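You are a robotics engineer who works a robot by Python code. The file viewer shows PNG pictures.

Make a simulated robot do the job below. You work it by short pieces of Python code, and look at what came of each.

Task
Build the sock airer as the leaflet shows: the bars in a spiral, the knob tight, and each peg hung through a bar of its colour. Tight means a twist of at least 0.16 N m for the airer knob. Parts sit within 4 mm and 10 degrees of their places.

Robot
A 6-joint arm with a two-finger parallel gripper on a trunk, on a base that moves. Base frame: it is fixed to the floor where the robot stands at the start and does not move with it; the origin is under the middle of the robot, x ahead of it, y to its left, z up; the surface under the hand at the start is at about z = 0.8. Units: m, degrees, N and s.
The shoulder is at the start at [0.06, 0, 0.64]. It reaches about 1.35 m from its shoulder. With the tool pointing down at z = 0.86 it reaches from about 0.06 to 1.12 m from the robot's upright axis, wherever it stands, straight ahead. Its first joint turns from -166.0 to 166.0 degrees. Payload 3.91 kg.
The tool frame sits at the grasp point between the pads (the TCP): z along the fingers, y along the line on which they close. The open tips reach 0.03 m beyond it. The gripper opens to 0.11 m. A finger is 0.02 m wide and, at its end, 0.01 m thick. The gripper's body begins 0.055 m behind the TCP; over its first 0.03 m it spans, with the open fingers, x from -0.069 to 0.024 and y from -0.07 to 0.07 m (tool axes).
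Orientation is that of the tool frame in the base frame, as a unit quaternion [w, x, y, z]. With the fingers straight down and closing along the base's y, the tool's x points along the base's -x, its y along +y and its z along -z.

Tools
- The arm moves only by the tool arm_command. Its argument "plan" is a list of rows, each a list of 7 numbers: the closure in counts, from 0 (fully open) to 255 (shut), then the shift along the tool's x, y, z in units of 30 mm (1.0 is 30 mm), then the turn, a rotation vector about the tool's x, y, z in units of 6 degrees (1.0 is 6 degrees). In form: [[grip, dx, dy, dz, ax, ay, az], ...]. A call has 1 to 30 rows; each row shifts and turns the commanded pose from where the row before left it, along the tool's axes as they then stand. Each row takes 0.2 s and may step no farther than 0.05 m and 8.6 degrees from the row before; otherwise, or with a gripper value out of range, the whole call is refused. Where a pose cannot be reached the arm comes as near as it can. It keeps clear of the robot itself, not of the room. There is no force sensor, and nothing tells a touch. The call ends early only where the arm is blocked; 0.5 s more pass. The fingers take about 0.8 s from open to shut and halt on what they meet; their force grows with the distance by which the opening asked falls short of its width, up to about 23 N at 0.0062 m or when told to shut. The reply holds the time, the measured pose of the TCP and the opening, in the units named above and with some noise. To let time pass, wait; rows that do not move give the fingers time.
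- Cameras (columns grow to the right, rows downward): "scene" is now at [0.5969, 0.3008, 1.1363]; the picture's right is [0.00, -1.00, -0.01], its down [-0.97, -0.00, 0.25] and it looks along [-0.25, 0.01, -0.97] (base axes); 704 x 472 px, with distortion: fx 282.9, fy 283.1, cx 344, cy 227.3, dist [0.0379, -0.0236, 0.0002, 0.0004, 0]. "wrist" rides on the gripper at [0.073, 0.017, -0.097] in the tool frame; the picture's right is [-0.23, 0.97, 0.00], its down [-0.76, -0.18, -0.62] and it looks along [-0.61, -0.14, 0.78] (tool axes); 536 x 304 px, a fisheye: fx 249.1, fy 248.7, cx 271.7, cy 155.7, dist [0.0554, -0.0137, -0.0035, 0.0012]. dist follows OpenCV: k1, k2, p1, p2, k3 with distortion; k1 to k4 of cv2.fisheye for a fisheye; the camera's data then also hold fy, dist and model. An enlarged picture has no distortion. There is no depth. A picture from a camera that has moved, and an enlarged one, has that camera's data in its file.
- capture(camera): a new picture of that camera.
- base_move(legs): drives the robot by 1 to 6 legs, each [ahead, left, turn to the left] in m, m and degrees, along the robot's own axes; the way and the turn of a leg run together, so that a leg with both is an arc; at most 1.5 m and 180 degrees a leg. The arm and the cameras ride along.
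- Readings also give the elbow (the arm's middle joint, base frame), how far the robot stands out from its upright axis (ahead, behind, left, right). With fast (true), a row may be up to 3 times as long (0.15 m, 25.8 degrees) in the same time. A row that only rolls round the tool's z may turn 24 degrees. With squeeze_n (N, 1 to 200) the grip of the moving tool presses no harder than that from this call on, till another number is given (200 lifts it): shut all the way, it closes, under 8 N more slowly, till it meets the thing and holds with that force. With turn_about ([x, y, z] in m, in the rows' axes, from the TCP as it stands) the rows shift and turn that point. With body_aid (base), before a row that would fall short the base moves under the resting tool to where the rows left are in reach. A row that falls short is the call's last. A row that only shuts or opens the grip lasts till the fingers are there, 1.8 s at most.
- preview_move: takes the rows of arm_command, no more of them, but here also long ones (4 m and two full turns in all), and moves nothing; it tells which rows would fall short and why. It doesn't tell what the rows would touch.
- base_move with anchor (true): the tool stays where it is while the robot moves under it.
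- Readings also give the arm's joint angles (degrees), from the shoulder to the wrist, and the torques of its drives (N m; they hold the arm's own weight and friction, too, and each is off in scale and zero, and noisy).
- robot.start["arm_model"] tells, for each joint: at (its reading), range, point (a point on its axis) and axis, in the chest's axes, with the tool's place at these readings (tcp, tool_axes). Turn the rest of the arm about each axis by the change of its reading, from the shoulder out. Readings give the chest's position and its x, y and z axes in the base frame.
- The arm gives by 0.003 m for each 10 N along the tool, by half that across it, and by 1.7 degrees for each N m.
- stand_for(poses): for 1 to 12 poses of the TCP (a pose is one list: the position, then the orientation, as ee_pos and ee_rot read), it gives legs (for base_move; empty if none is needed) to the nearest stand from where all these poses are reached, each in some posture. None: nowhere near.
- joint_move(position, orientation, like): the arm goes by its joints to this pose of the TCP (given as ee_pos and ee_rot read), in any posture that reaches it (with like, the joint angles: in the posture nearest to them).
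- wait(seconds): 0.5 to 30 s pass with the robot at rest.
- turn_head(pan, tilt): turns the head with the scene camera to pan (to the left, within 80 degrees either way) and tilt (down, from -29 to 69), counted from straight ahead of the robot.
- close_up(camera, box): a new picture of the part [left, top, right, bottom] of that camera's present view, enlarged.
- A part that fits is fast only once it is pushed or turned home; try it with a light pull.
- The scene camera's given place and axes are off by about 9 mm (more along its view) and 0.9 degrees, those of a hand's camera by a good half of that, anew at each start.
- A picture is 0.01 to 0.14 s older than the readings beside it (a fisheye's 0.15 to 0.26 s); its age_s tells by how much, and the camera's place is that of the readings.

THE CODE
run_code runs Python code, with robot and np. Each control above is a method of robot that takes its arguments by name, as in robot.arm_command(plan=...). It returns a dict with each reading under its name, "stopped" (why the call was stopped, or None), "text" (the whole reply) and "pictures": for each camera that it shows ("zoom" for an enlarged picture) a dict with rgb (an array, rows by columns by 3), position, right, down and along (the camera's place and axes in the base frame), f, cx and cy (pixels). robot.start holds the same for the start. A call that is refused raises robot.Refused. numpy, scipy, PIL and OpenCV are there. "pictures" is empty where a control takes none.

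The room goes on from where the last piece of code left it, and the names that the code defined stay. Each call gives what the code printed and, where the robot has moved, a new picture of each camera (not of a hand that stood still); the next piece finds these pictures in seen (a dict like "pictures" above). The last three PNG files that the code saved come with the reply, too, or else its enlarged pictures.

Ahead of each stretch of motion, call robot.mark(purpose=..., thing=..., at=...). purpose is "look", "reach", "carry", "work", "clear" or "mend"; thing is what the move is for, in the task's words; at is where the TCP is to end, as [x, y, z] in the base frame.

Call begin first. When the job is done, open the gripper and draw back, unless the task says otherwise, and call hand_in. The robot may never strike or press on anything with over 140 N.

Request:
begin()

```text
The code runs in /workdir/runs/start0.
time_s: 0.0
ee_pos: [0.5137, 0.2984, 1.1118]
ee_rot: [0.0, 0.001, 1.0, 0.0]
finger_gap: 0.11
joint angles: [-33.5, -4.7, 0.0, 90.7, -0.1, 93.9, 33.5]
joint torques: [1.29, -23.35, 0.36, -17.65, 0.0, -0.46, -0.07]
elbow: [0.0573, 0.0011, 1.2366]
robot x, y, heading: [0.0021, -0.0002, -0.1]
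stands out: [0.632, 0.305, 0.369, 0.305]
chest position: [0.0625, 0.0007, 0.6402]
chest axes: [[1.0, 0.0, -0.0023], [0.0, 1.0, -0.0009], [0.0023, 0.0009, 1.0]]
head pan, tilt: [0.9, 14.3]
at 0 s; pictures: scene, wrist
```

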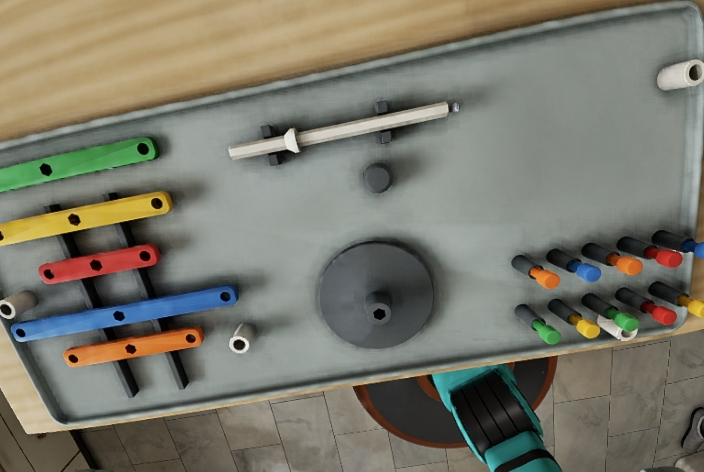

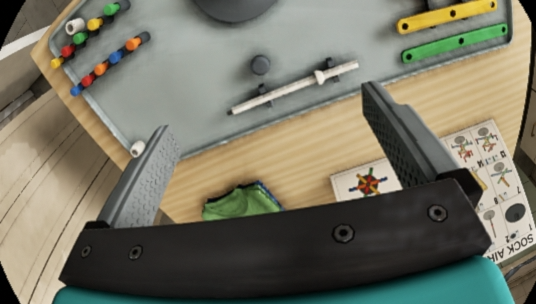

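```python
import json
for k,v in robot.start.items():
    if k=='pictures':
        for c,p in v.items():
            print(c,{a:(b if a!='rgb' else b.shape) for a,b in p.items()})
    else: print(k, v)
print([m for m in dir(robot) if not m.startswith('_')])
r=robot.close_up(camera='wrist', box=[320,100,536,290])
from PIL import Image
print(r['text'])
```

```text
stopped None
text time_s: 0.0
ee_pos: [0.5137, 0.2984, 1.1118]
ee_rot: [0.0, 0.001, 1.0, 0.0]
finger_gap: 0.11
joint angles: [-33.5, -4.7, 0.0, 90.7, -0.1, 93.9, 33.5]
joint torques: [1.29, -23.35, 0.36, -17.65, 0.0, -0.46, -0.07]
elbow: [0.0573, 0.0011, 1.2366]
robot x, y, heading: [0.0021, -0.0002, -0.1]
stands out: [0.632, 0.305, 0.369, 0.305]
chest position: [0.0625, 0.0007, 0.6402]
chest axes: [[1.0, 0.0, -0.0023], [0.0, 1.0, -0.0009], [0.0023, 0.0009, 1.0]]
head pan, tilt: [0.9, 14.3]
time_s 0.0
ee_pos [0.5137, 0.2984, 1.1118]
ee_rot [0.0, 0.001, 1.0, 0.0]
finger_gap 0.11
joint angles [-33.5, -4.7, 0.0, 90.7, -0.1, 93.9, 33.5]
joint torques [1.29, -23.35, 0.36, -17.65, 0.0, -0.46, -0.07]
elbow [0.0573, 0.0011, 1.2366]
robot x, y, heading [0.0021, -0.0002, -0.1]
stands out [0.632, 0.305, 0.369, 0.305]
chest position [0.0625, 0.0007, 0.6402]
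chest axes [[1.0, 0.0, -0.0023], [0.0, 1.0, -0.0009], [0.0023, 0.0009, 1.0]]
head pan, tilt [0.9, 14.3]
scene {'position': array([0.5969, 0.3008, 1.1363]), 'right': array([ 3.000e-04, -9.999e-01, -1.450e-02]), 'down': array([-0.9687, -0.0039,  0.2481]), 'along': array([-0.2481,  0.014 , -0.9686]), 'f': 282.9, 'cx': 344.0, 'cy': 227.3, 'fy': 283.1, 'dist': array([ 0.0379, -0.0236,  0.0002,  0.0004,  0.    ]), 'model': 'radial', 'age_s': 0.019, 'rgb': (472, 704, 3)}
wrist {'position': array([0.4404, 0.3158, 1.2097]), 'right': array([2.271e-01, 9.738e-01, 1.000e-04]), 'down': array([ 0.762 , -0.1779,  0.6227]), 'along': array([ 0.6064, -0.1413, -0.7825]), 'f': 249.1, 'cx': 271.7, 'cy': 155.7, 'fy': 248.7, 'dist': array([ 0.0554, -0.0137, -0.0035,  0.0012]), 'model': 'fisheye', 'age_s': 0.2, 'rgb': (304, 536, 3)}
arm_model {'at': [-33.5, -4.72, 0.0, 90.69, -0.06, 93.95, 33.48], 'range': [[-164.0, 164.0], [-84.0, 118.0], [0.0, 0.0], [2.0, 147.0], [-164.0, 164.0], [-115.0, 115.0], [-172.0, 172.0]], 'point': [[-0.0011, -0.0004, -0.1493], [-0.0015, -0.0006, 0.0007], [-0.0141, -0.0088, 0.1779], [-0.0051, -0.0026, 0.5952], [0.1377, 0.092, 0.6541], [0.4472, 0.2968, 0.6811], [0.4474, 0.2969, 0.6111]], 'axis': [[0.0023, 0.0009, -1.0], [-0.552, 0.8338, -0.0005], [0.0, 0.0, 0.0], [-0.552, 0.8338, -0.0005], [0.8316, 0.5506, 0.0726], [-0.5519, 0.8339, -0.0016], [0.004, 0.0008, -1.0]], 'slides': [False, False, False, False, False, False, False], 'tcp': [0.448, 0.297, 0.4761], 'tool_axes': [[-1.0, -0.0003, -0.004], [-0.0003, 1.0, 0.0008], [0.004, 0.0008, -1.0]]}
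['Refused', 'start']
0.86 times; it has an f, cx and cy of its own
at 0 s; pictures: 002_zoom.png
```

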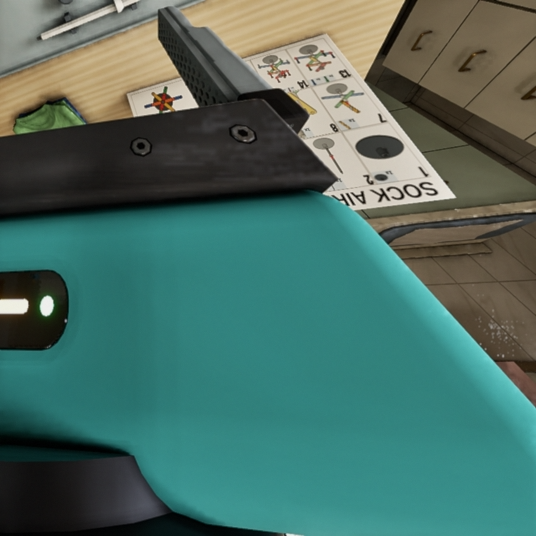

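```python
import cv2, numpy as np
from PIL import Image
from scipy.spatial.transform import Rotation as Rot
np.set_printoptions(precision=4, suppress=True, linewidth=150)
def Kmat(p):
    return np.array([[p['f'],0,p['cx']],[0,p.get('fy',p['f']),p['cy']],[0,0,1.]])
def Rcam(p):
    return np.array([p['right'],p['down'],p['along']],float).T
def undist(p,uv):
    uv=np.asarray(uv,float).reshape(-1,1,2)
    m=p.get('model')
    if m=='fisheye':
        n=cv2.fisheye.undistortPoints(uv,Kmat(p),np.asarray(p['dist'],float))
    elif m=='radial':
        n=cv2.undistortPoints(uv,Kmat(p),np.asarray(p['dist'],float))
    else:
        n=cv2.undistortPoints(uv,Kmat(p),np.zeros(5))
    return n.reshape(-1,2)
def rays(p,uv):
    n=undist(p,uv)
    d=np.c_[n,np.ones(len(n))]@Rcam(p).T
    return d/np.linalg.norm(d,axis=1,keepdims=True)
def onz(p,uv,z):
    d=rays(p,uv); o=np.asarray(p['position'],float)
    t=(z-o[2])/d[:,2]
    out=o+d*t[:,None]
    return out[0] if len(out)==1 else out
def proj(p,X):
    X=np.asarray(X,float).reshape(-1,3)
    c=(X-np.asarray(p['position']))@Rcam(p)
    m=p.get('model')
    if m=='fisheye':
        uv,_=cv2.fisheye.projectPoints(c.reshape(-1,1,3),np.zeros(3),np.zeros(3),Kmat(p),np.asarray(p['dist'],float))
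    else:
        uv,_=cv2.projectPoints(c.reshape(-1,1,3),np.zeros(3),np.zeros(3),Kmat(p),np.asarray(p['dist'],float) if m=='radial' else np.zeros(5))
    uv=uv.reshape(-1,2)
    return uv[0] if len(uv)==1 else uv
S0=robot.start['pictures']['scene']; W0=robot.start['pictures']['wrist']
print('leaflet corners', onz(W0,[[331,176],[492,120],[535,245],[368,185]],0.8))
print('base', onz(S0,[377,293],0.81), 'knob', onz(S0,[377,178],0.82))
print('post', onz(S0,[[230,153],[458,107]],0.82))
print('tray', onz(S0,[[55,425],[690,325],[698,5]],0.8))
r=robot.close_up(camera='scene', box=[0,120,270,420]); print(r['text']); print({a:(b if a!='rgb' else b.shape) for a,b in r['pictures']['zoom'].items()})
r=robot.close_up(camera='scene', box=[220,70,480,220])
r=robot.close_up(camera='scene', box=[500,200,704,360])
```

```text
leaflet corners [[0.8467 0.3606 0.8   ]
 [0.7712 0.7828 0.8   ]
 [1.8692 1.7382 0.8   ]
 [0.9006 0.4501 0.8   ]]
base [0.4281 0.2639 0.81  ] knob [0.572 0.269 0.82 ]
post [[0.5982 0.4286 0.82  ]
 [0.6437 0.1885 0.82  ]]
tray [[ 0.1995  0.7447  0.8   ]
 [ 0.3799 -0.1503  0.8   ]
 [ 0.7514 -0.063   0.8   ]]
1.56 times; it has an f, cx and cy of its own
{'position': array([0.5969, 0.3008, 1.1363]), 'right': array([ 0.0003, -0.9999, -0.0145]), 'down': array([-0.9687, -0.0039,  0.2481]), 'along': array([-0.2481,  0.014 , -0.9686]), 'f': 440.5, 'cx': 618.6, 'cy': 167.3, 'age_s': 0.019, 'rgb': (474, 704, 3)}
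at 0 s; pictures: 003_zoom.png, 004_zoom.png, 005_zoom.png
```

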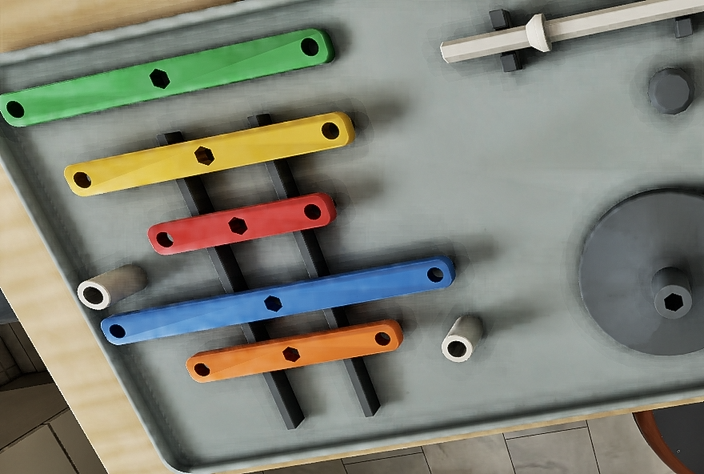

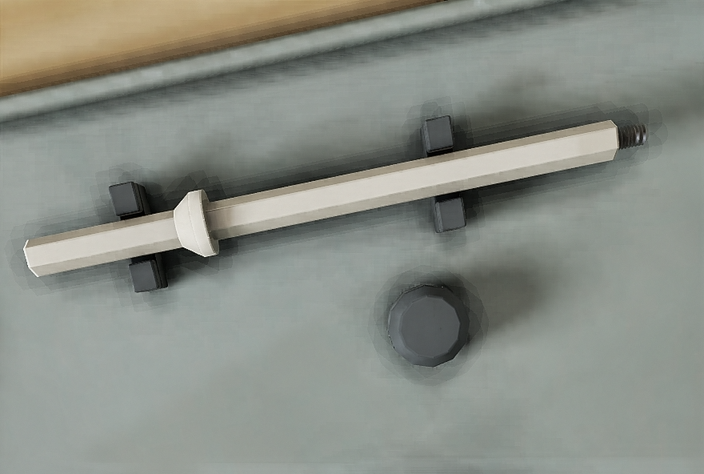

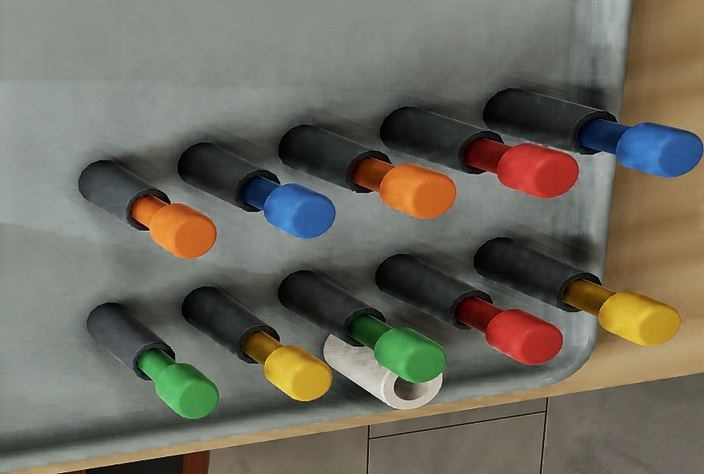

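```python
robot.mark(purpose='look', thing='leaflet', at=[0.5137,0.2984,1.1118])
r=robot.turn_head(pan=28, tilt=-29)
print(r['text'])
S1=r['pictures'].get('scene')
if S1: print({a:(b if a!='rgb' else b.shape) for a,b in S1.items()})
```

```text
time_s: 1.5
ee_pos: [0.5138, 0.2983, 1.1115]
ee_rot: [-0.001, 0.001, 1.0, 0.0]
finger_gap: 0.11
joint angles: [-33.5, -4.7, 0.0, 90.7, -0.1, 94.0, 33.5]
joint torques: [1.23, -23.32, 0.37, -17.55, -0.07, -0.47, -0.12]
elbow: [0.0573, 0.0011, 1.2366]
robot x, y, heading: [0.0021, -0.0002, -0.1]
stands out: [0.676, 0.305, 0.369, 0.305]
chest position: [0.0625, 0.0007, 0.6402]
chest axes: [[1.0, 0.0, -0.0023], [0.0, 1.0, -0.0009], [0.0023, 0.0009, 1.0]]
head pan, tilt: [27.9, -28.6]
at 2 s; pictures: scene, wrist
```

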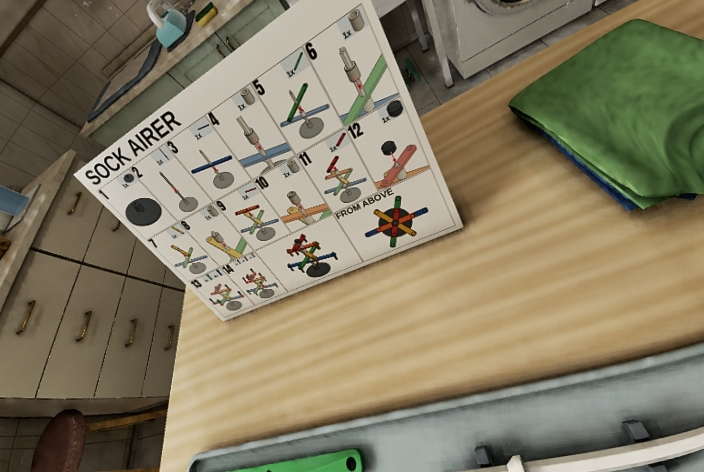

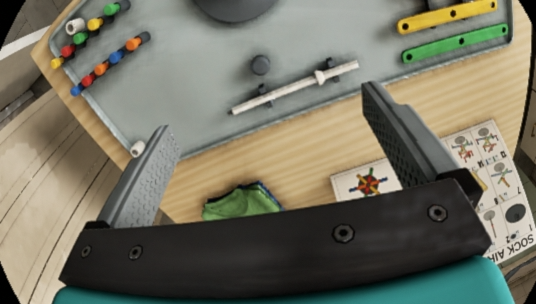

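```python
S1=seen['scene']
print({a:(b if a!='rgb' else b.shape) for a,b in S1.items()})
Z=[]
for box in ([70,100,250,240],[220,0,420,170],[300,90,480,270]):
    r=robot.close_up(camera='scene', box=box); Z.append(r['pictures']['zoom'])
```

```text
{'position': array([0.6695, 0.3359, 1.1723]), 'right': array([-0.0005, -0.8846, -0.4663]), 'down': array([-0.8789,  0.2228, -0.4218]), 'along': array([ 0.477 ,  0.4096, -0.7776]), 'f': 282.9, 'cx': 344.0, 'cy': 227.3, 'fy': 283.1, 'dist': array([ 0.0379, -0.0236,  0.0002,  0.0004,  0.    ]), 'model': 'radial', 'age_s': 0.024, 'rgb': (472, 704, 3)}
at 2 s; pictures: 008_zoom.png, 009_zoom.png, 010_zoom.png
```

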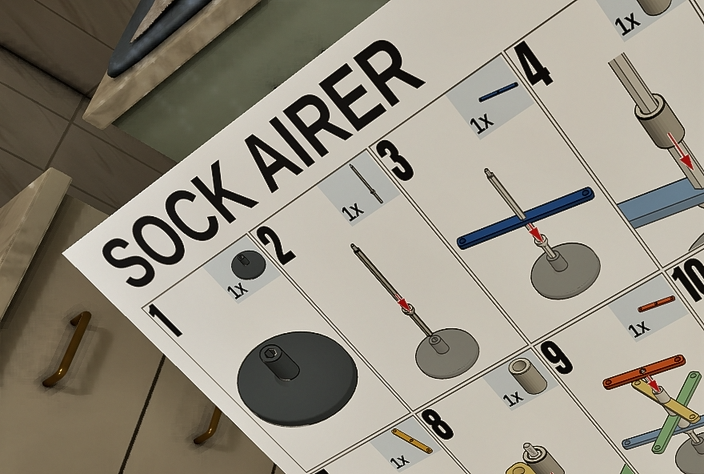

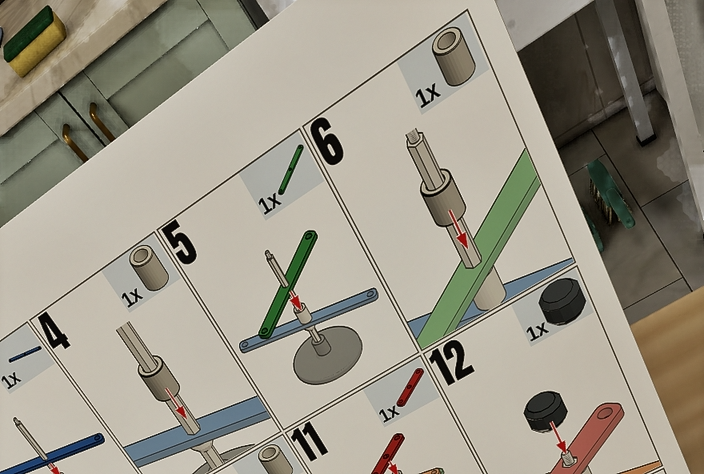

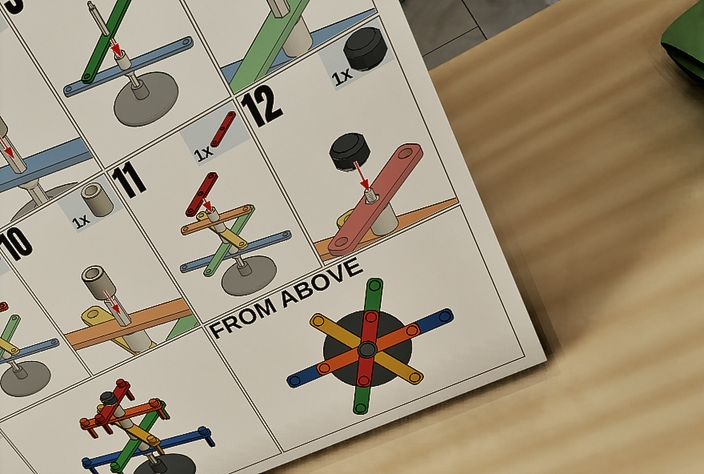

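```python
# frame corners from the zooms
dTL=rays(Z[0],[142,307])[0]; dTR=rays(Z[1],[470,8])[0]; dBR=rays(Z[2],[525,355])[0]
ZZ=[]
for box in ([80,140,190,230],[150,90,270,200],[220,40,340,140],[290,0,410,100],[140,200,250,300],[210,160,320,250],[280,110,390,200],[340,80,450,190],[190,240,300,325],[260,210,370,300],[330,170,470,270],[170,140,280,230],[240,100,350,190]):
    r=robot.close_up(camera='scene', box=box); ZZ.append(r['pictures']['zoom'])
Image.fromarray(ZZ[8]['rgb']).save('a.png')
print([z['f'] for z in ZZ])
```

```text
[1506.2, 1229.2, 1359.8, 1369.9, 1347.5, 1492.6, 1500.1, 1230.2, 1583.4, 1494.1, 1342.6, 1495.6, 1500.1]
at 2 s; pictures: a.png
```

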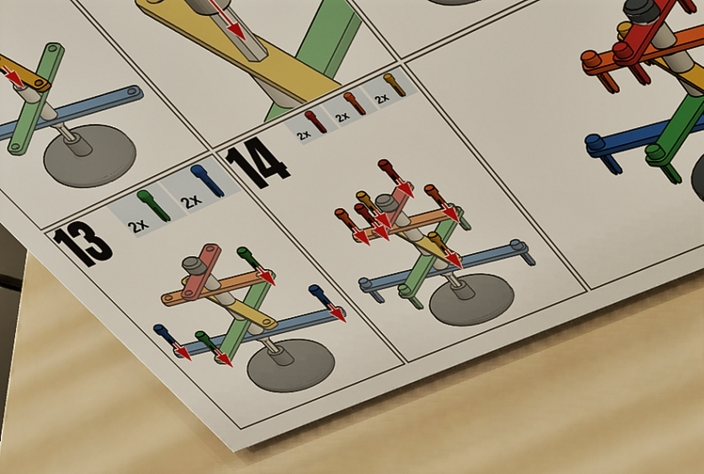

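```python
dBL=rays(ZZ[8],[240,428])[0]
Rc=Rcam(S1)
def nrm(d):
    c=d@Rc; return c[:2]/c[2]
Wd,Hd=2100,1200
off=60
src=np.float32([[off,off+100],[Wd-off,off+100],[Wd-off,Hd-off+100],[off,Hd-off+100]])
dst=np.float32([nrm(dTL),nrm(dTR),nrm(dBR),nrm(dBL)])
# aspect
Hm=cv2.getPerspectiveTransform(np.float32([[0,0],[1,0],[1,1],[0,1]]),dst)
print('aspect',np.linalg.norm(Hm[:,0])/np.linalg.norm(Hm[:,1]), np.dot(Hm[:,0],Hm[:,1])/np.linalg.norm(Hm[:,0])/np.linalg.norm(Hm[:,1]))
asp=np.linalg.norm(Hm[:,0])/np.linalg.norm(Hm[:,1])
Hd=int((Wd-2*off)/asp)+2*off
src=np.float32([[off,off],[Wd-off,off],[Wd-off,Hd-off],[off,Hd-off]])
Hm=cv2.getPerspectiveTransform(src,dst)
out=np.zeros((Hd,Wd,3),np.uint8); best=np.full((Hd,Wd),-1e9)
yy,xx=np.mgrid[0:Hd,0:Wd]
P=np.stack([xx,yy,np.ones_like(xx)],-1)@Hm.T
D=(P/P[...,2:])@Rc.T
for z in Z+ZZ:
    c=D@Rcam(z)
    u=(c[...,0]/c[...,2]*z['f']+z['cx']).astype(np.float32); v=(c[...,1]/c[...,2]*z.get('fy',z['f'])+z['cy']).astype(np.float32)
    h,w=z['rgb'].shape[:2]
    ok=(u>1)&(u<w-2)&(v>1)&(v<h-2)
    sc=np.where(ok,z['f'],-1e9)
    im=cv2.remap(z['rgb'],u,v,cv2.INTER_CUBIC)
    m=sc>best
    out[m]=im[m]; best[m]=sc[m]
Image.fromarray(out[:, :1080]).save('l1.png'); Image.fromarray(out[:,1020:]).save('l2.png')
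print(out.shape)
```

```text
aspect 1.534511260830847 -0.0022014126147397676
(1410, 2100, 3)
at 2 s; pictures: l1.png, l2.png
```

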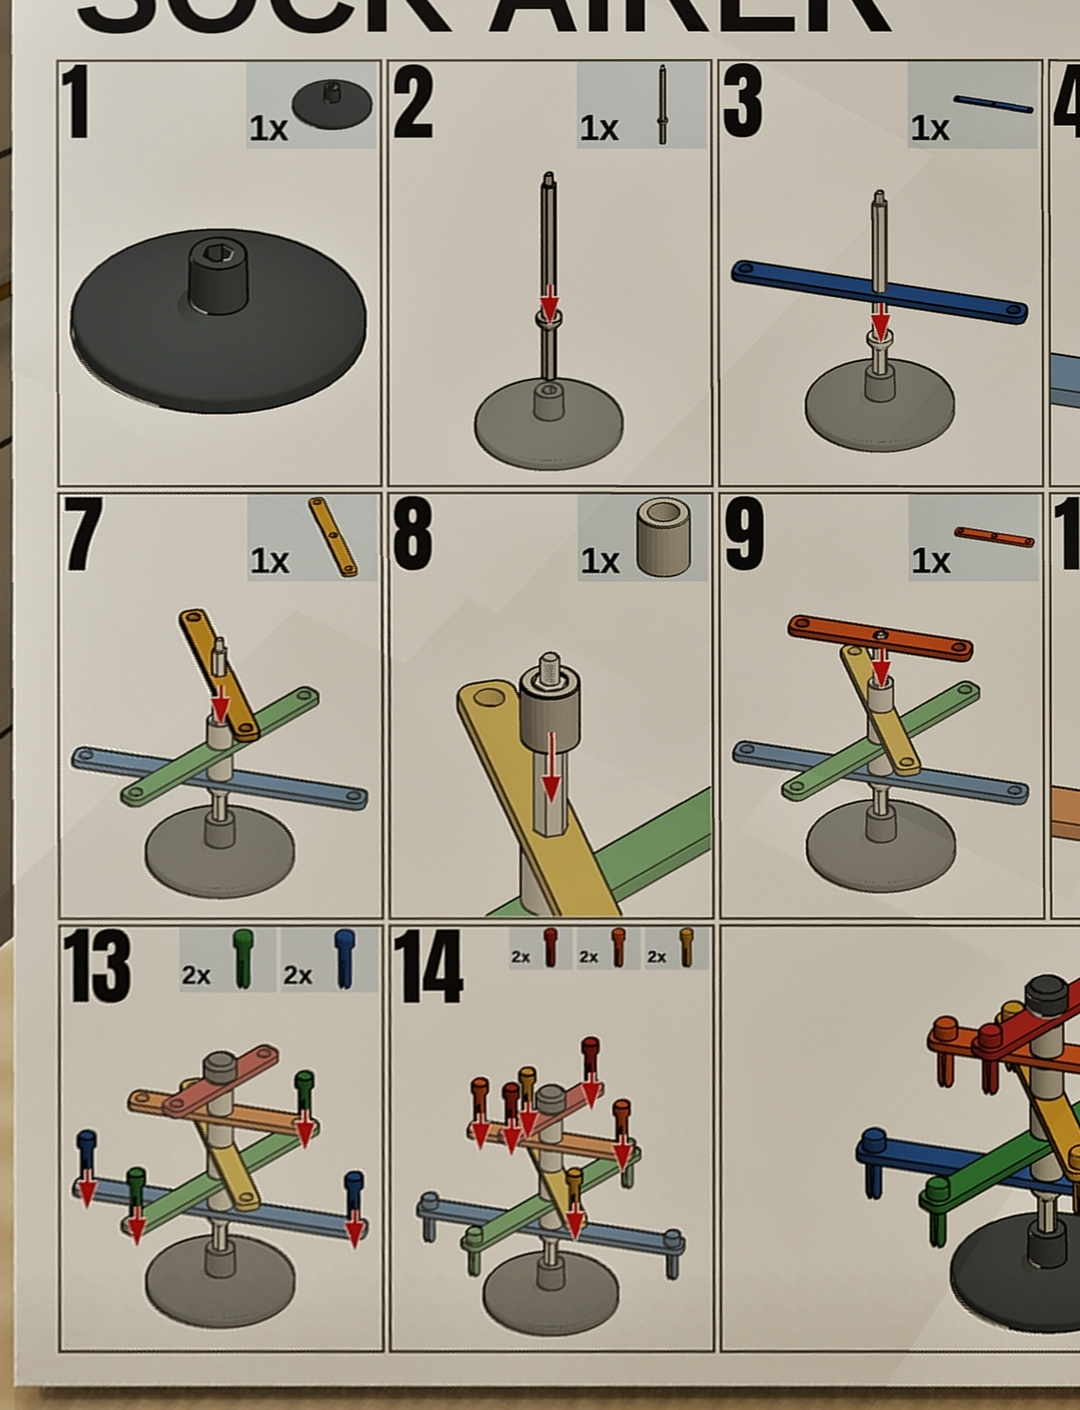

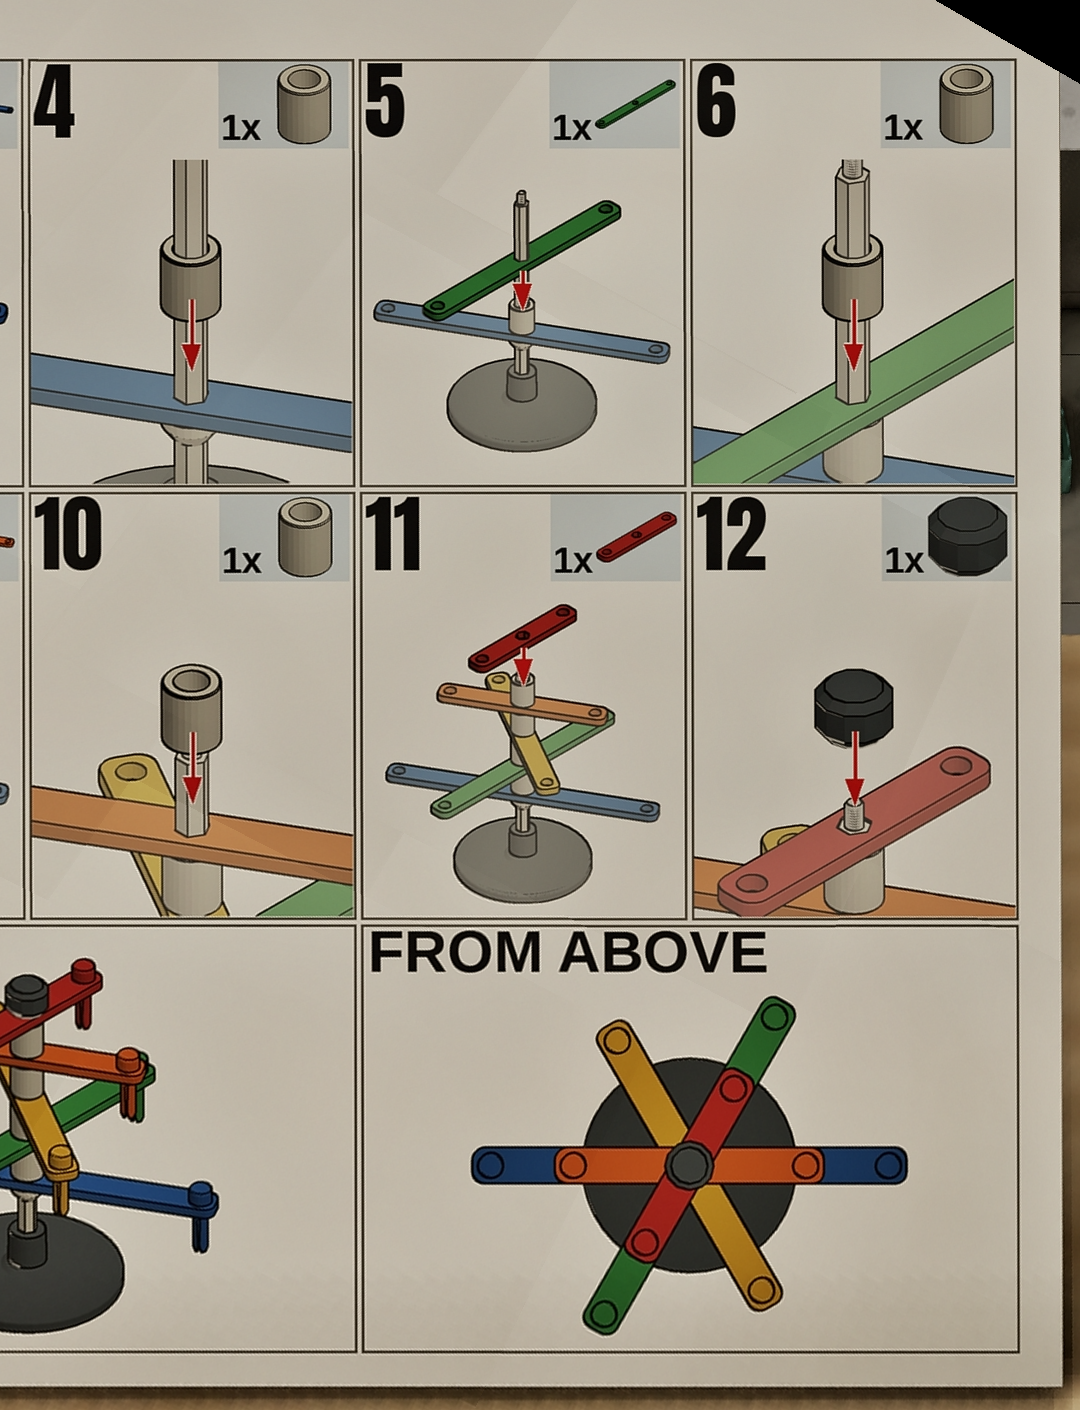

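```python
import pickle, os, time
VIEWS={}
def pose_of(r):
    q=np.array(r['ee_rot'],float); q/=np.linalg.norm(q)
    return np.array(r['ee_pos'],float), Rot.from_quat([q[1],q[2],q[3],q[0]]).as_matrix()
def zoom(cam,box):
    return robot.close_up(camera=cam, box=[int(round(b)) for b in box])['pictures']['zoom']
def mosaic(cam,x0,y0,x1,y1,w=118,h=79):
    zs=[]
    nx=max(1,int(np.ceil((x1-x0-w)/(w*0.85)))+1); ny=max(1,int(np.ceil((y1-y0-h)/(h*0.85)))+1)
    for y in np.linspace(y0,y1-h,ny):
        for x in np.linspace(x0,x1-w,nx):
            zs.append(zoom(cam,[x,y,x+w,y+h]))
    return zs
r=robot.capture(camera='wrist'); print(r.keys()); print(r['text'])
robot.mark(purpose='look', thing='bars and spacers', at=[0.5137,0.2984,1.1118])
r=robot.turn_head(pan=24, tilt=15); print(r['text'])
```

```text
dict_keys(['stopped', 'text', 'taken', 'pictures'])
taken
time_s: 3.0
ee_pos: [0.5138, 0.2984, 1.1115]
ee_rot: [-0.001, 0.001, 1.0, 0.0]
finger_gap: 0.11
joint angles: [-33.5, -4.7, 0.0, 90.7, -0.1, 94.0, 33.5]
joint torques: [1.43, -23.38, 0.36, -17.65, -0.02, -0.45, -0.08]
elbow: [0.0573, 0.0011, 1.2366]
robot x, y, heading: [0.0021, -0.0002, -0.1]
stands out: [0.632, 0.305, 0.369, 0.305]
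chest position: [0.0625, 0.0007, 0.6402]
chest axes: [[1.0, 0.0, -0.0023], [0.0, 1.0, -0.0009], [0.0023, 0.0009, 1.0]]
head pan, tilt: [24.1, 15.1]
at 3 s; pictures: scene, wrist
```

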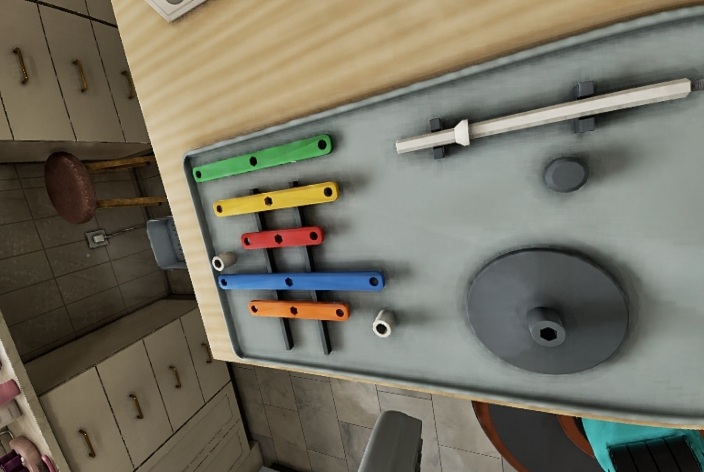

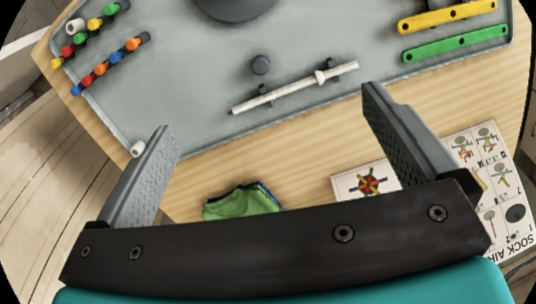

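```python
last=r
def store(name,cam,boxes=None,area=None):
    p=robot.capture(camera=cam)['pictures'][cam]
    zs=[]
    if area is not None: zs+=mosaic(cam,*area)
    for b in (boxes or []): zs.append(zoom(cam,b))
    VIEWS[name]=dict(cam=cam,p=p,zs=zs,pose=pose_of(last),q=np.array(last['joint angles']))
    return VIEWS[name]
def render(V,center,span,N=900,up=None,M=None):
    """virtual pinhole view from the stored zooms, looking at 3D point center; span = tan half-angle"""
    p=V['p']; o=np.asarray(p['position'],float)
    a=np.asarray(center,float)-o; a/=np.linalg.norm(a)
    dn=np.asarray(p['down'],float) if up is None else -np.asarray(up,float)
    rt=np.cross(dn,a); rt/=np.linalg.norm(rt); dn=np.cross(a,rt)
    M=M or N
    f=N/2/span
    cam=dict(position=o,right=rt,down=dn,along=a,f=f,cx=(N-1)/2,cy=(M-1)/2)
    yy,xx=np.mgrid[0:M,0:N]
    D=np.stack([(xx-cam['cx'])/f,(yy-cam['cy'])/f,np.ones_like(xx,float)],-1)@Rcam(cam).T
    cam['rgb']=sample(V,D)
    return cam
def sample(V,D):
    p=V['p']; sh=D.shape[:2]
    uv=proj(p,np.asarray(p['position'])+D.reshape(-1,3)).reshape(sh+(2,)).astype(np.float32)
    out=cv2.remap(p['rgb'],uv[...,0],uv[...,1],cv2.INTER_CUBIC); best=np.zeros(sh)
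    for z in V['zs']:
        c=D@Rcam(z)
        u=(c[...,0]/c[...,2]*z['f']+z['cx']).astype(np.float32); v=(c[...,1]/c[...,2]*z.get('fy',z['f'])+z['cy']).astype(np.float32)
        h,w=z['rgb'].shape[:2]
        e=np.minimum(np.minimum(u,w-1-u),np.minimum(v,h-1-v))
        sc=np.where((e>1)&(c[...,2]>0),z['f']+e*0.5,-1)
        m=sc>best
        if m.any():
            im=cv2.remap(z['rgb'],u,v,cv2.INTER_CUBIC); out[m]=im[m]; best[m]=sc[m]
    return out
t0=time.time()
V=store('A','scene',area=(170,60,704,390)); print(len(V['zs']),time.time()-t0)
z=zoom('wrist',[230,45,290,85]); print({a:(b if a!='rgb' else b.shape) for a,b in z.items()})
c=render(V,[0.43,0.55,0.83],0.45,1200); Image.fromarray(c['rgb']).save('a.png')
Image.fromarray(z['rgb']).save('b.png')
```

```text
30 50.451659202575684
{'position': array([0.4406, 0.3159, 1.2095]), 'right': array([ 0.2271,  0.9738, -0.001 ]), 'down': array([ 0.7626, -0.1773,  0.6221]), 'along': array([ 0.6057, -0.142 , -0.783 ]), 'f': 1999.5, 'cx': 368.5, 'cy': 1034.2, 'age_s': 0.187, 'rgb': (536, 536, 3)}
at 3 s; pictures: a.png, b.png
```

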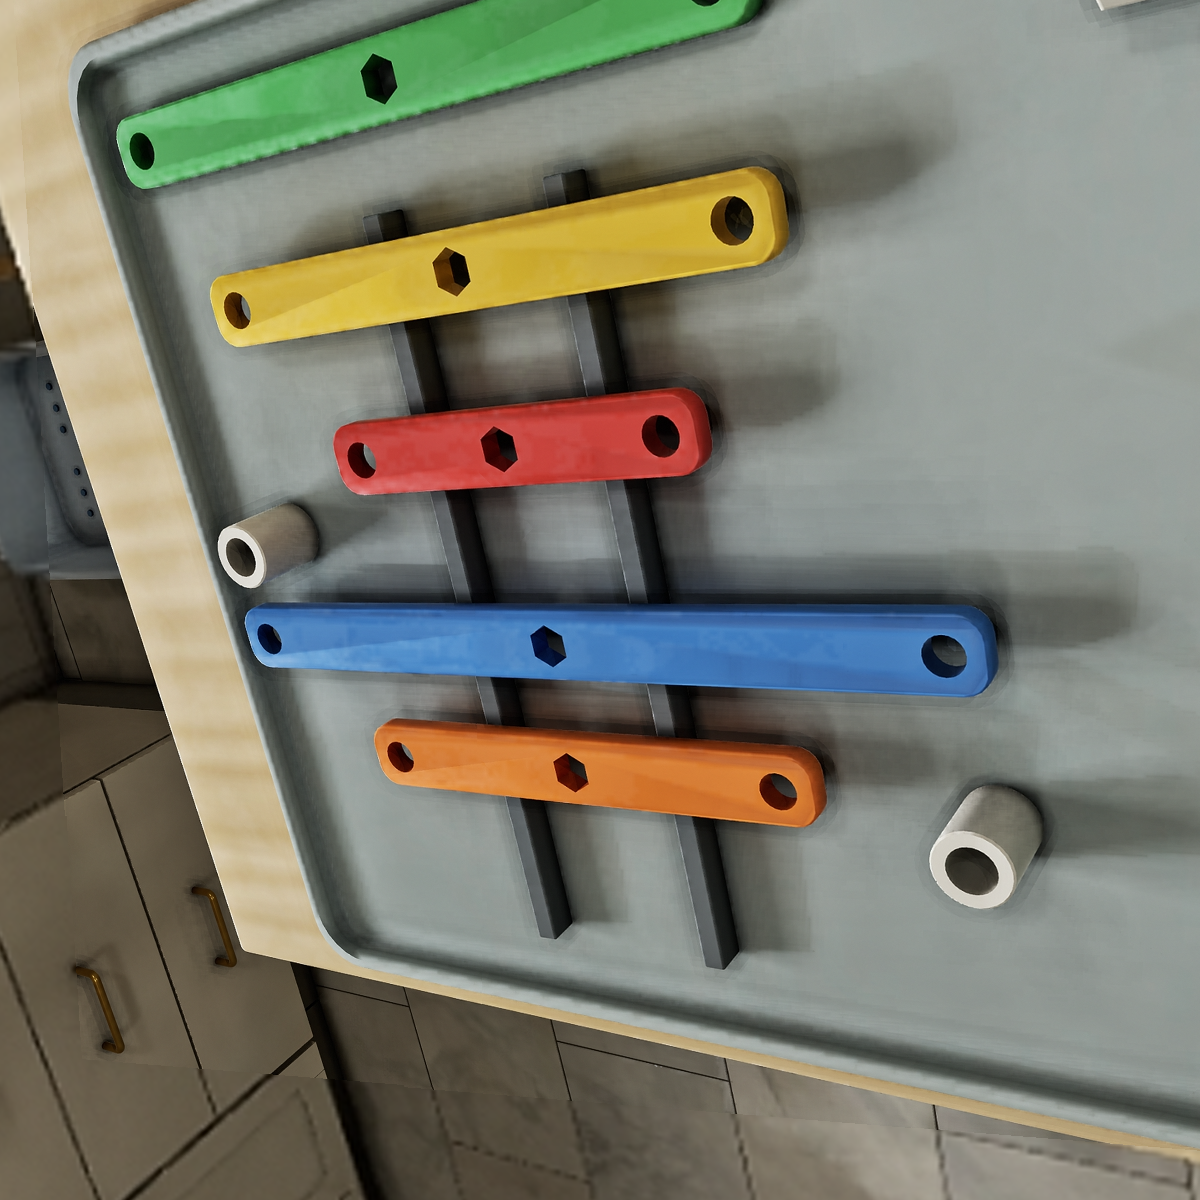

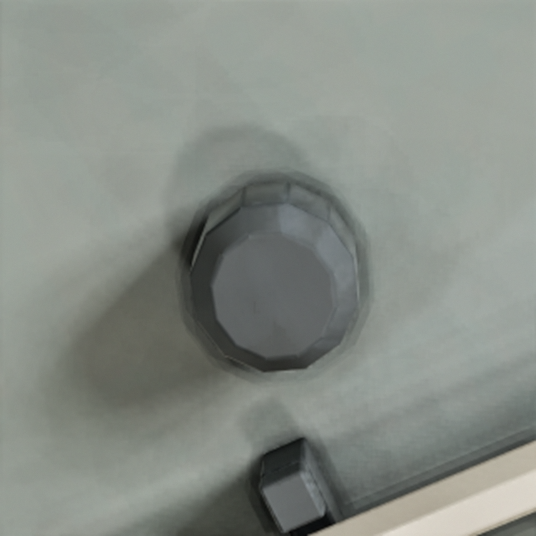

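```python
def sample(V,D):
    p=V['p']; sh=D.shape[:2]
    uv=proj(p,np.asarray(p['position'])+D.reshape(-1,3)).reshape(sh+(2,)).astype(np.float32)
    out=cv2.remap(p['rgb'],uv[...,0],uv[...,1],cv2.INTER_CUBIC); best=np.zeros(sh)
    c=D@Rcam(p)
    for z in V['zs']:
        u=(c[...,0]/c[...,2]*z['f']+z['cx']).astype(np.float32); v=(c[...,1]/c[...,2]*z.get('fy',z['f'])+z['cy']).astype(np.float32)
        h,w=z['rgb'].shape[:2]
        e=np.minimum(np.minimum(u,w-1-u),np.minimum(v,h-1-v))
        sc=np.where((e>1)&(c[...,2]>0),z['f']+e*0.5,-1)
        m=sc>best
        if m.any():
            im=cv2.remap(z['rgb'],u,v,cv2.INTER_CUBIC); out[m]=im[m]; best[m]=sc[m]
    return out
print([ (z['position'],z['along']) for z in VIEWS['A']['zs'][:4]])
Vw=store('W0','wrist',boxes=[[220,50,300,130],[290,35,370,115],[390,0,460,70],[450,0,520,60],[45,20,115,100],[85,0,155,70],[105,115,185,185],[340,70,420,150],[200,0,280,60]])
robot.mark(purpose='look', thing='pegs and spacers', at=[0.5137,0.2984,1.1118])
last=robot.turn_head(pan=-24, tilt=10); print(last['text'])
```

```text
[(array([0.5957, 0.3423, 1.1451]), array([-0.2617,  0.3918, -0.882 ])), (array([0.5957, 0.3423, 1.1451]), array([-0.2617,  0.3918, -0.882 ])), (array([0.5957, 0.3423, 1.1451]), array([-0.2617,  0.3918, -0.882 ])), (array([0.5957, 0.3423, 1.1451]), array([-0.2617,  0.3918, -0.882 ]))]
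time_s: 4.6
ee_pos: [0.5138, 0.2984, 1.1115]
ee_rot: [-0.001, 0.001, 1.0, 0.0]
finger_gap: 0.11
joint angles: [-33.5, -4.7, 0.0, 90.7, -0.1, 94.0, 33.5]
joint torques: [1.13, -23.26, 0.26, -17.83, -0.09, -0.4, -0.06]
elbow: [0.0573, 0.0011, 1.2366]
robot x, y, heading: [0.0021, -0.0002, -0.1]
stands out: [0.634, 0.305, 0.369, 0.305]
chest position: [0.0625, 0.0007, 0.6402]
chest axes: [[1.0, 0.0, -0.0023], [0.0, 1.0, -0.0009], [0.0023, 0.0009, 1.0]]
head pan, tilt: [-24.0, 10.1]
at 5 s; pictures: scene, wrist, 066_zoom.png, 067_zoom.png, 068_zoom.png
```

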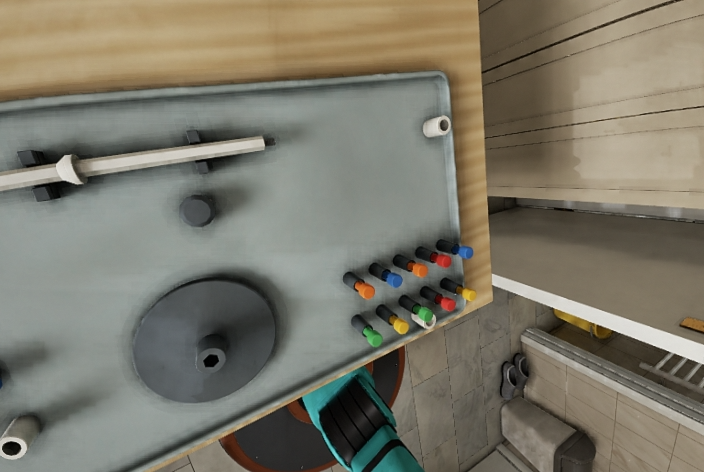

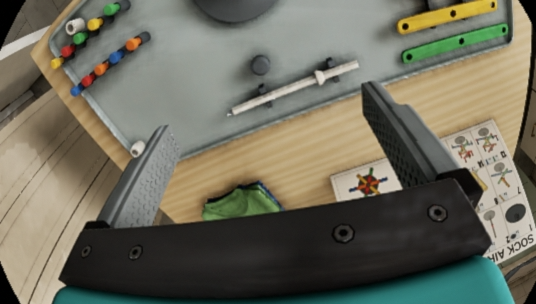

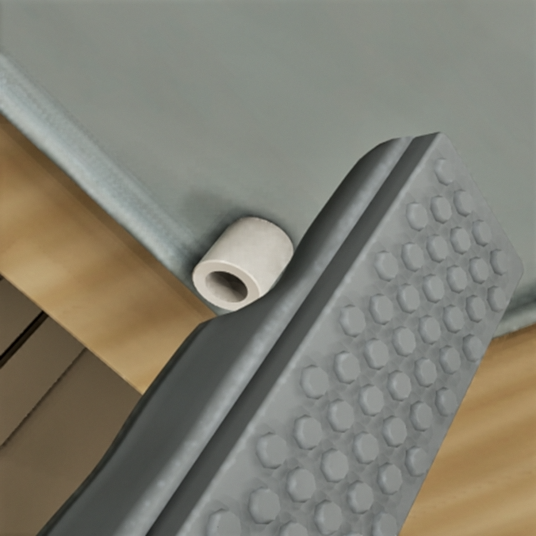

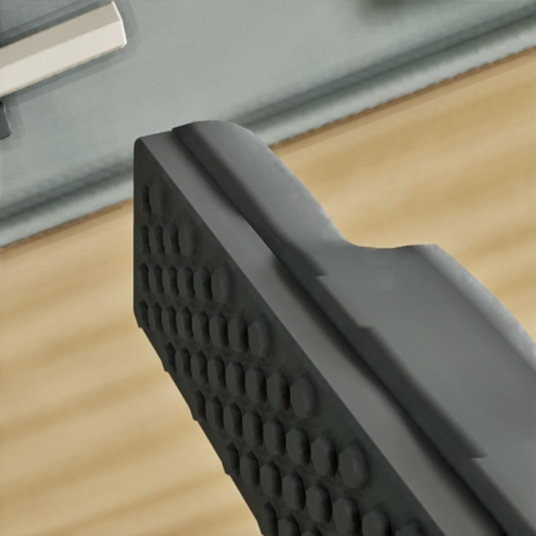

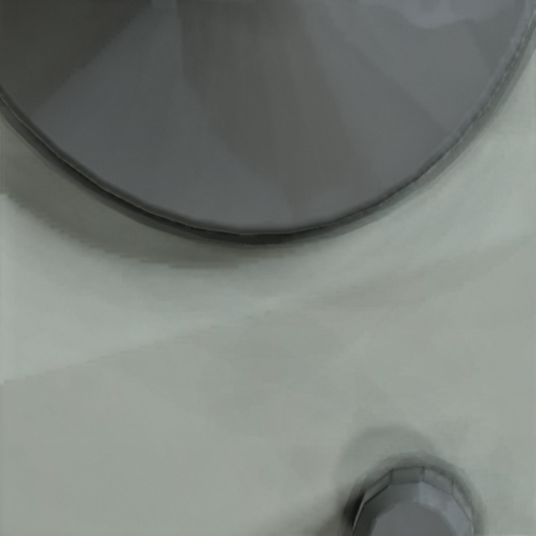

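```python
VB=store('B','scene',boxes=[[330,235,448,314],[390,230,508,309],[335,285,453,364],[390,265,508,344],[380,85,498,164],[150,165,268,244],[160,115,278,194],[190,105,308,184],[0,135,118,214],[150,315,268,394],[0,393,118,472],[120,265,238,344],[180,265,298,344],[120,335,238,414],[180,335,298,414],[80,125,198,204]])
AM=robot.start['arm_model']
chest_p=np.array(robot.start['chest position']); chest_R=np.array(robot.start['chest axes']).T
JI=[0,1,3,4,5,6]
QAT=np.array(AM['at']); QR=np.array(AM['range'])
def fk(q,frames=False):
    R=np.eye(3); t=np.zeros(3); pts=[]; axs=[]
    for i in range(7):
        a=np.array(AM['axis'][i]); p=np.array(AM['point'][i])
        pts.append(chest_p+chest_R@(R@p+t))
        if i==2: axs.append(np.zeros(3)); continue
        a=a/np.linalg.norm(a); axs.append(chest_R@R@a)
        Ri=Rot.from_rotvec(a*np.radians(q[i]-QAT[i])).as_matrix()
        t=t+R@(p-Ri@p); R=R@Ri
    P=chest_p+chest_R@(R@np.array(AM['tcp'])+t)
    Rt=chest_R@R@np.array(AM['tool_axes']).T
    if frames: return P,Rt,np.array(pts),np.array(axs)
    return P,Rt
def ik(P,R,q0,it=60):
    q=np.array(q0,float)
    for _ in range(it):
        p,r,pts,axs=fk(q,True)
        e=np.r_[P-p,0.3*Rot.from_matrix(R@r.T).as_rotvec()]
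        if np.linalg.norm(e)<1e-5: break
        J=np.array([np.r_[np.cross(axs[i],p-pts[i]),0.3*axs[i]] for i in JI]).T
        dq=np.linalg.solve(J.T@J+1e-5*np.eye(6),J.T@e)
        s=min(1,0.3/np.abs(dq).max())
        q[JI]+=np.degrees(dq*s)
    return q,np.linalg.norm(e)
print(fk(last['joint angles'],True))
# does the head count as an obstacle?
P,R=pose_of(last)
for tgt in ([0.6,0.3,1.10],[0.6,0.3,0.9],[0.6,0.26,1.2]):
    d=R.T@(np.array(tgt)-P)/0.03
    print(robot.preview_move(plan=[[0,*map(float,d),0,0,0]])['text'])
c=render(VB,[0.45,0.0,0.84],0.3,1000); Image.fromarray(c['rgb']).save('a.png')
```

```text
(array([0.5116, 0.298 , 1.1147]), array([[-1.    ,  0.0001,  0.0009],
       [ 0.0001,  1.    , -0.0015],
       [-0.0009, -0.0015, -1.    ]]), array([[ 0.0611,  0.0002,  0.4909],
       [ 0.061 ,  0.0001,  0.6409],
       [ 0.0489, -0.0079,  0.8181],
       [ 0.0589, -0.0012,  1.2354],
       [ 0.2019,  0.0934,  1.2938],
       [ 0.5115,  0.2983,  1.3197],
       [ 0.5115,  0.2982,  1.2497]]), array([[-0.    , -0.    , -1.    ],
       [-0.552 ,  0.8338,  0.    ],
       [ 0.    ,  0.    ,  0.    ],
       [-0.552 ,  0.8338,  0.    ],
       [ 0.8318,  0.5507,  0.0697],
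       [-0.5519,  0.8339, -0.0018],
       [ 0.0009, -0.0015, -1.    ]]))
every row is in reach
every row is in reach
every row is in reach
at 5 s; pictures: scene, wrist, a.png
```

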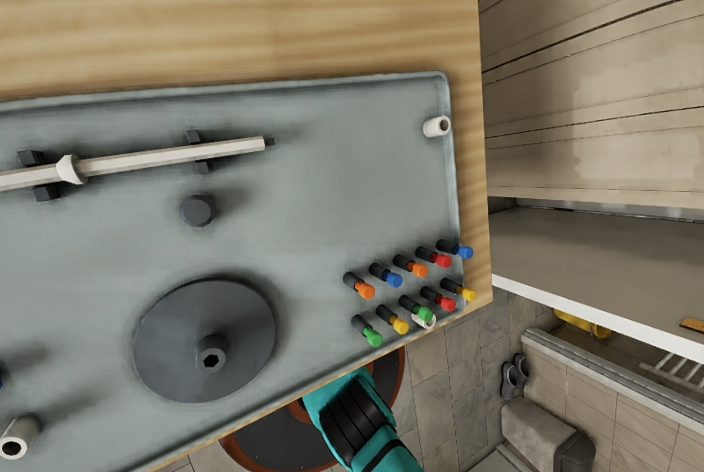

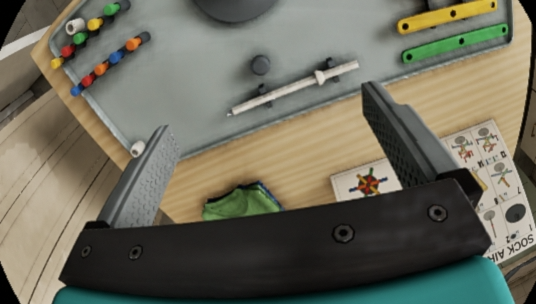

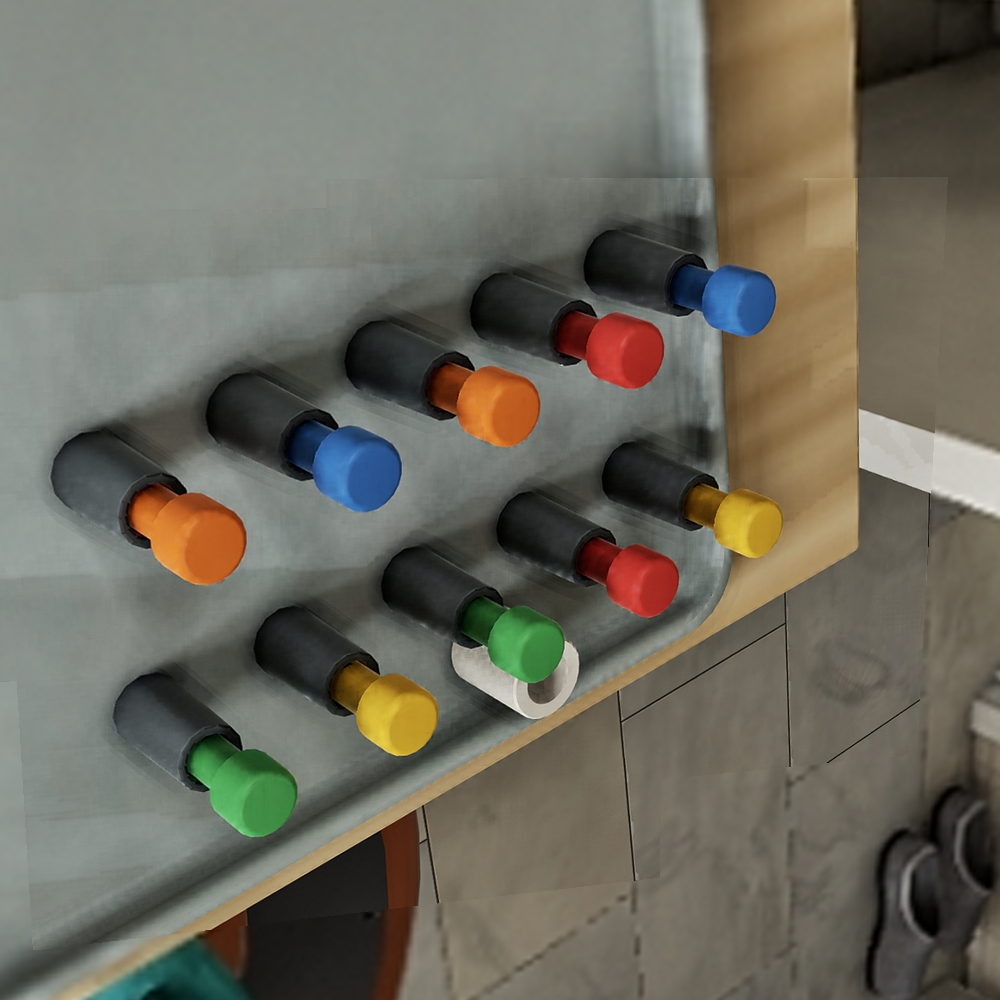

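```python
from PIL import ImageDraw
def cam_of(V):
    return V.get('c',V['p'])
def sampleP(V,X):
    """sample colours of view V at 3D points X (h,w,3), using the corrected camera if there is one"""
    c=cam_of(V); p=V['p']
    Dc=(X-np.asarray(c['position']))@Rcam(c)
    return sample(V,Dc@Rcam(p).T)
def ortho(V,center,hw,hh=None,res=0.0002,ex=(0,-1,0),ey=(-1,0,0)):
    hh=hh or hw
    ex=np.array(ex,float); ey=np.array(ey,float)
    xs=np.arange(-hw,hw+1e-9,res); ys=np.arange(-hh,hh+1e-9,res)
    X=np.asarray(center,float)+xs[None,:,None]*ex+ys[:,None,None]*ey
    return sampleP(V,X)
def grid(im,res,step=0.01,col=(0,255,255)):
    im=im.copy(); h,w=im.shape[:2]; cx=(w-1)/2; cy=(h-1)/2
    n=int(max(h,w)*res/step)+1
    for i in range(-n,n+1):
        for j in range(-n,n+1):
            x=int(round(cx+i*step/res)); y=int(round(cy+j*step/res))
            if 0<=x<w and 0<=y<h:
                cv2.drawMarker(im,(x,y),(255,0,0) if i==j==0 else col,cv2.MARKER_CROSS,7 if i==j==0 else 3,1)
    return im
def save(im,name='a.png'): Image.fromarray(im).save(name)
ims=[grid(ortho(VIEWS[n],[0.615,0.31,0.825],0.15,0.05,0.00025),0.00025) for n in ('A','B','W0')]
save(np.vstack(ims))
ims=[grid(ortho(VIEWS[n],[0.435,0.265,0.85],0.03,0.03,0.0001),0.0001) for n in ('A','B')]
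save(np.hstack(ims),'b.png')
```

```text
at 5 s; pictures: a.png, b.png
```

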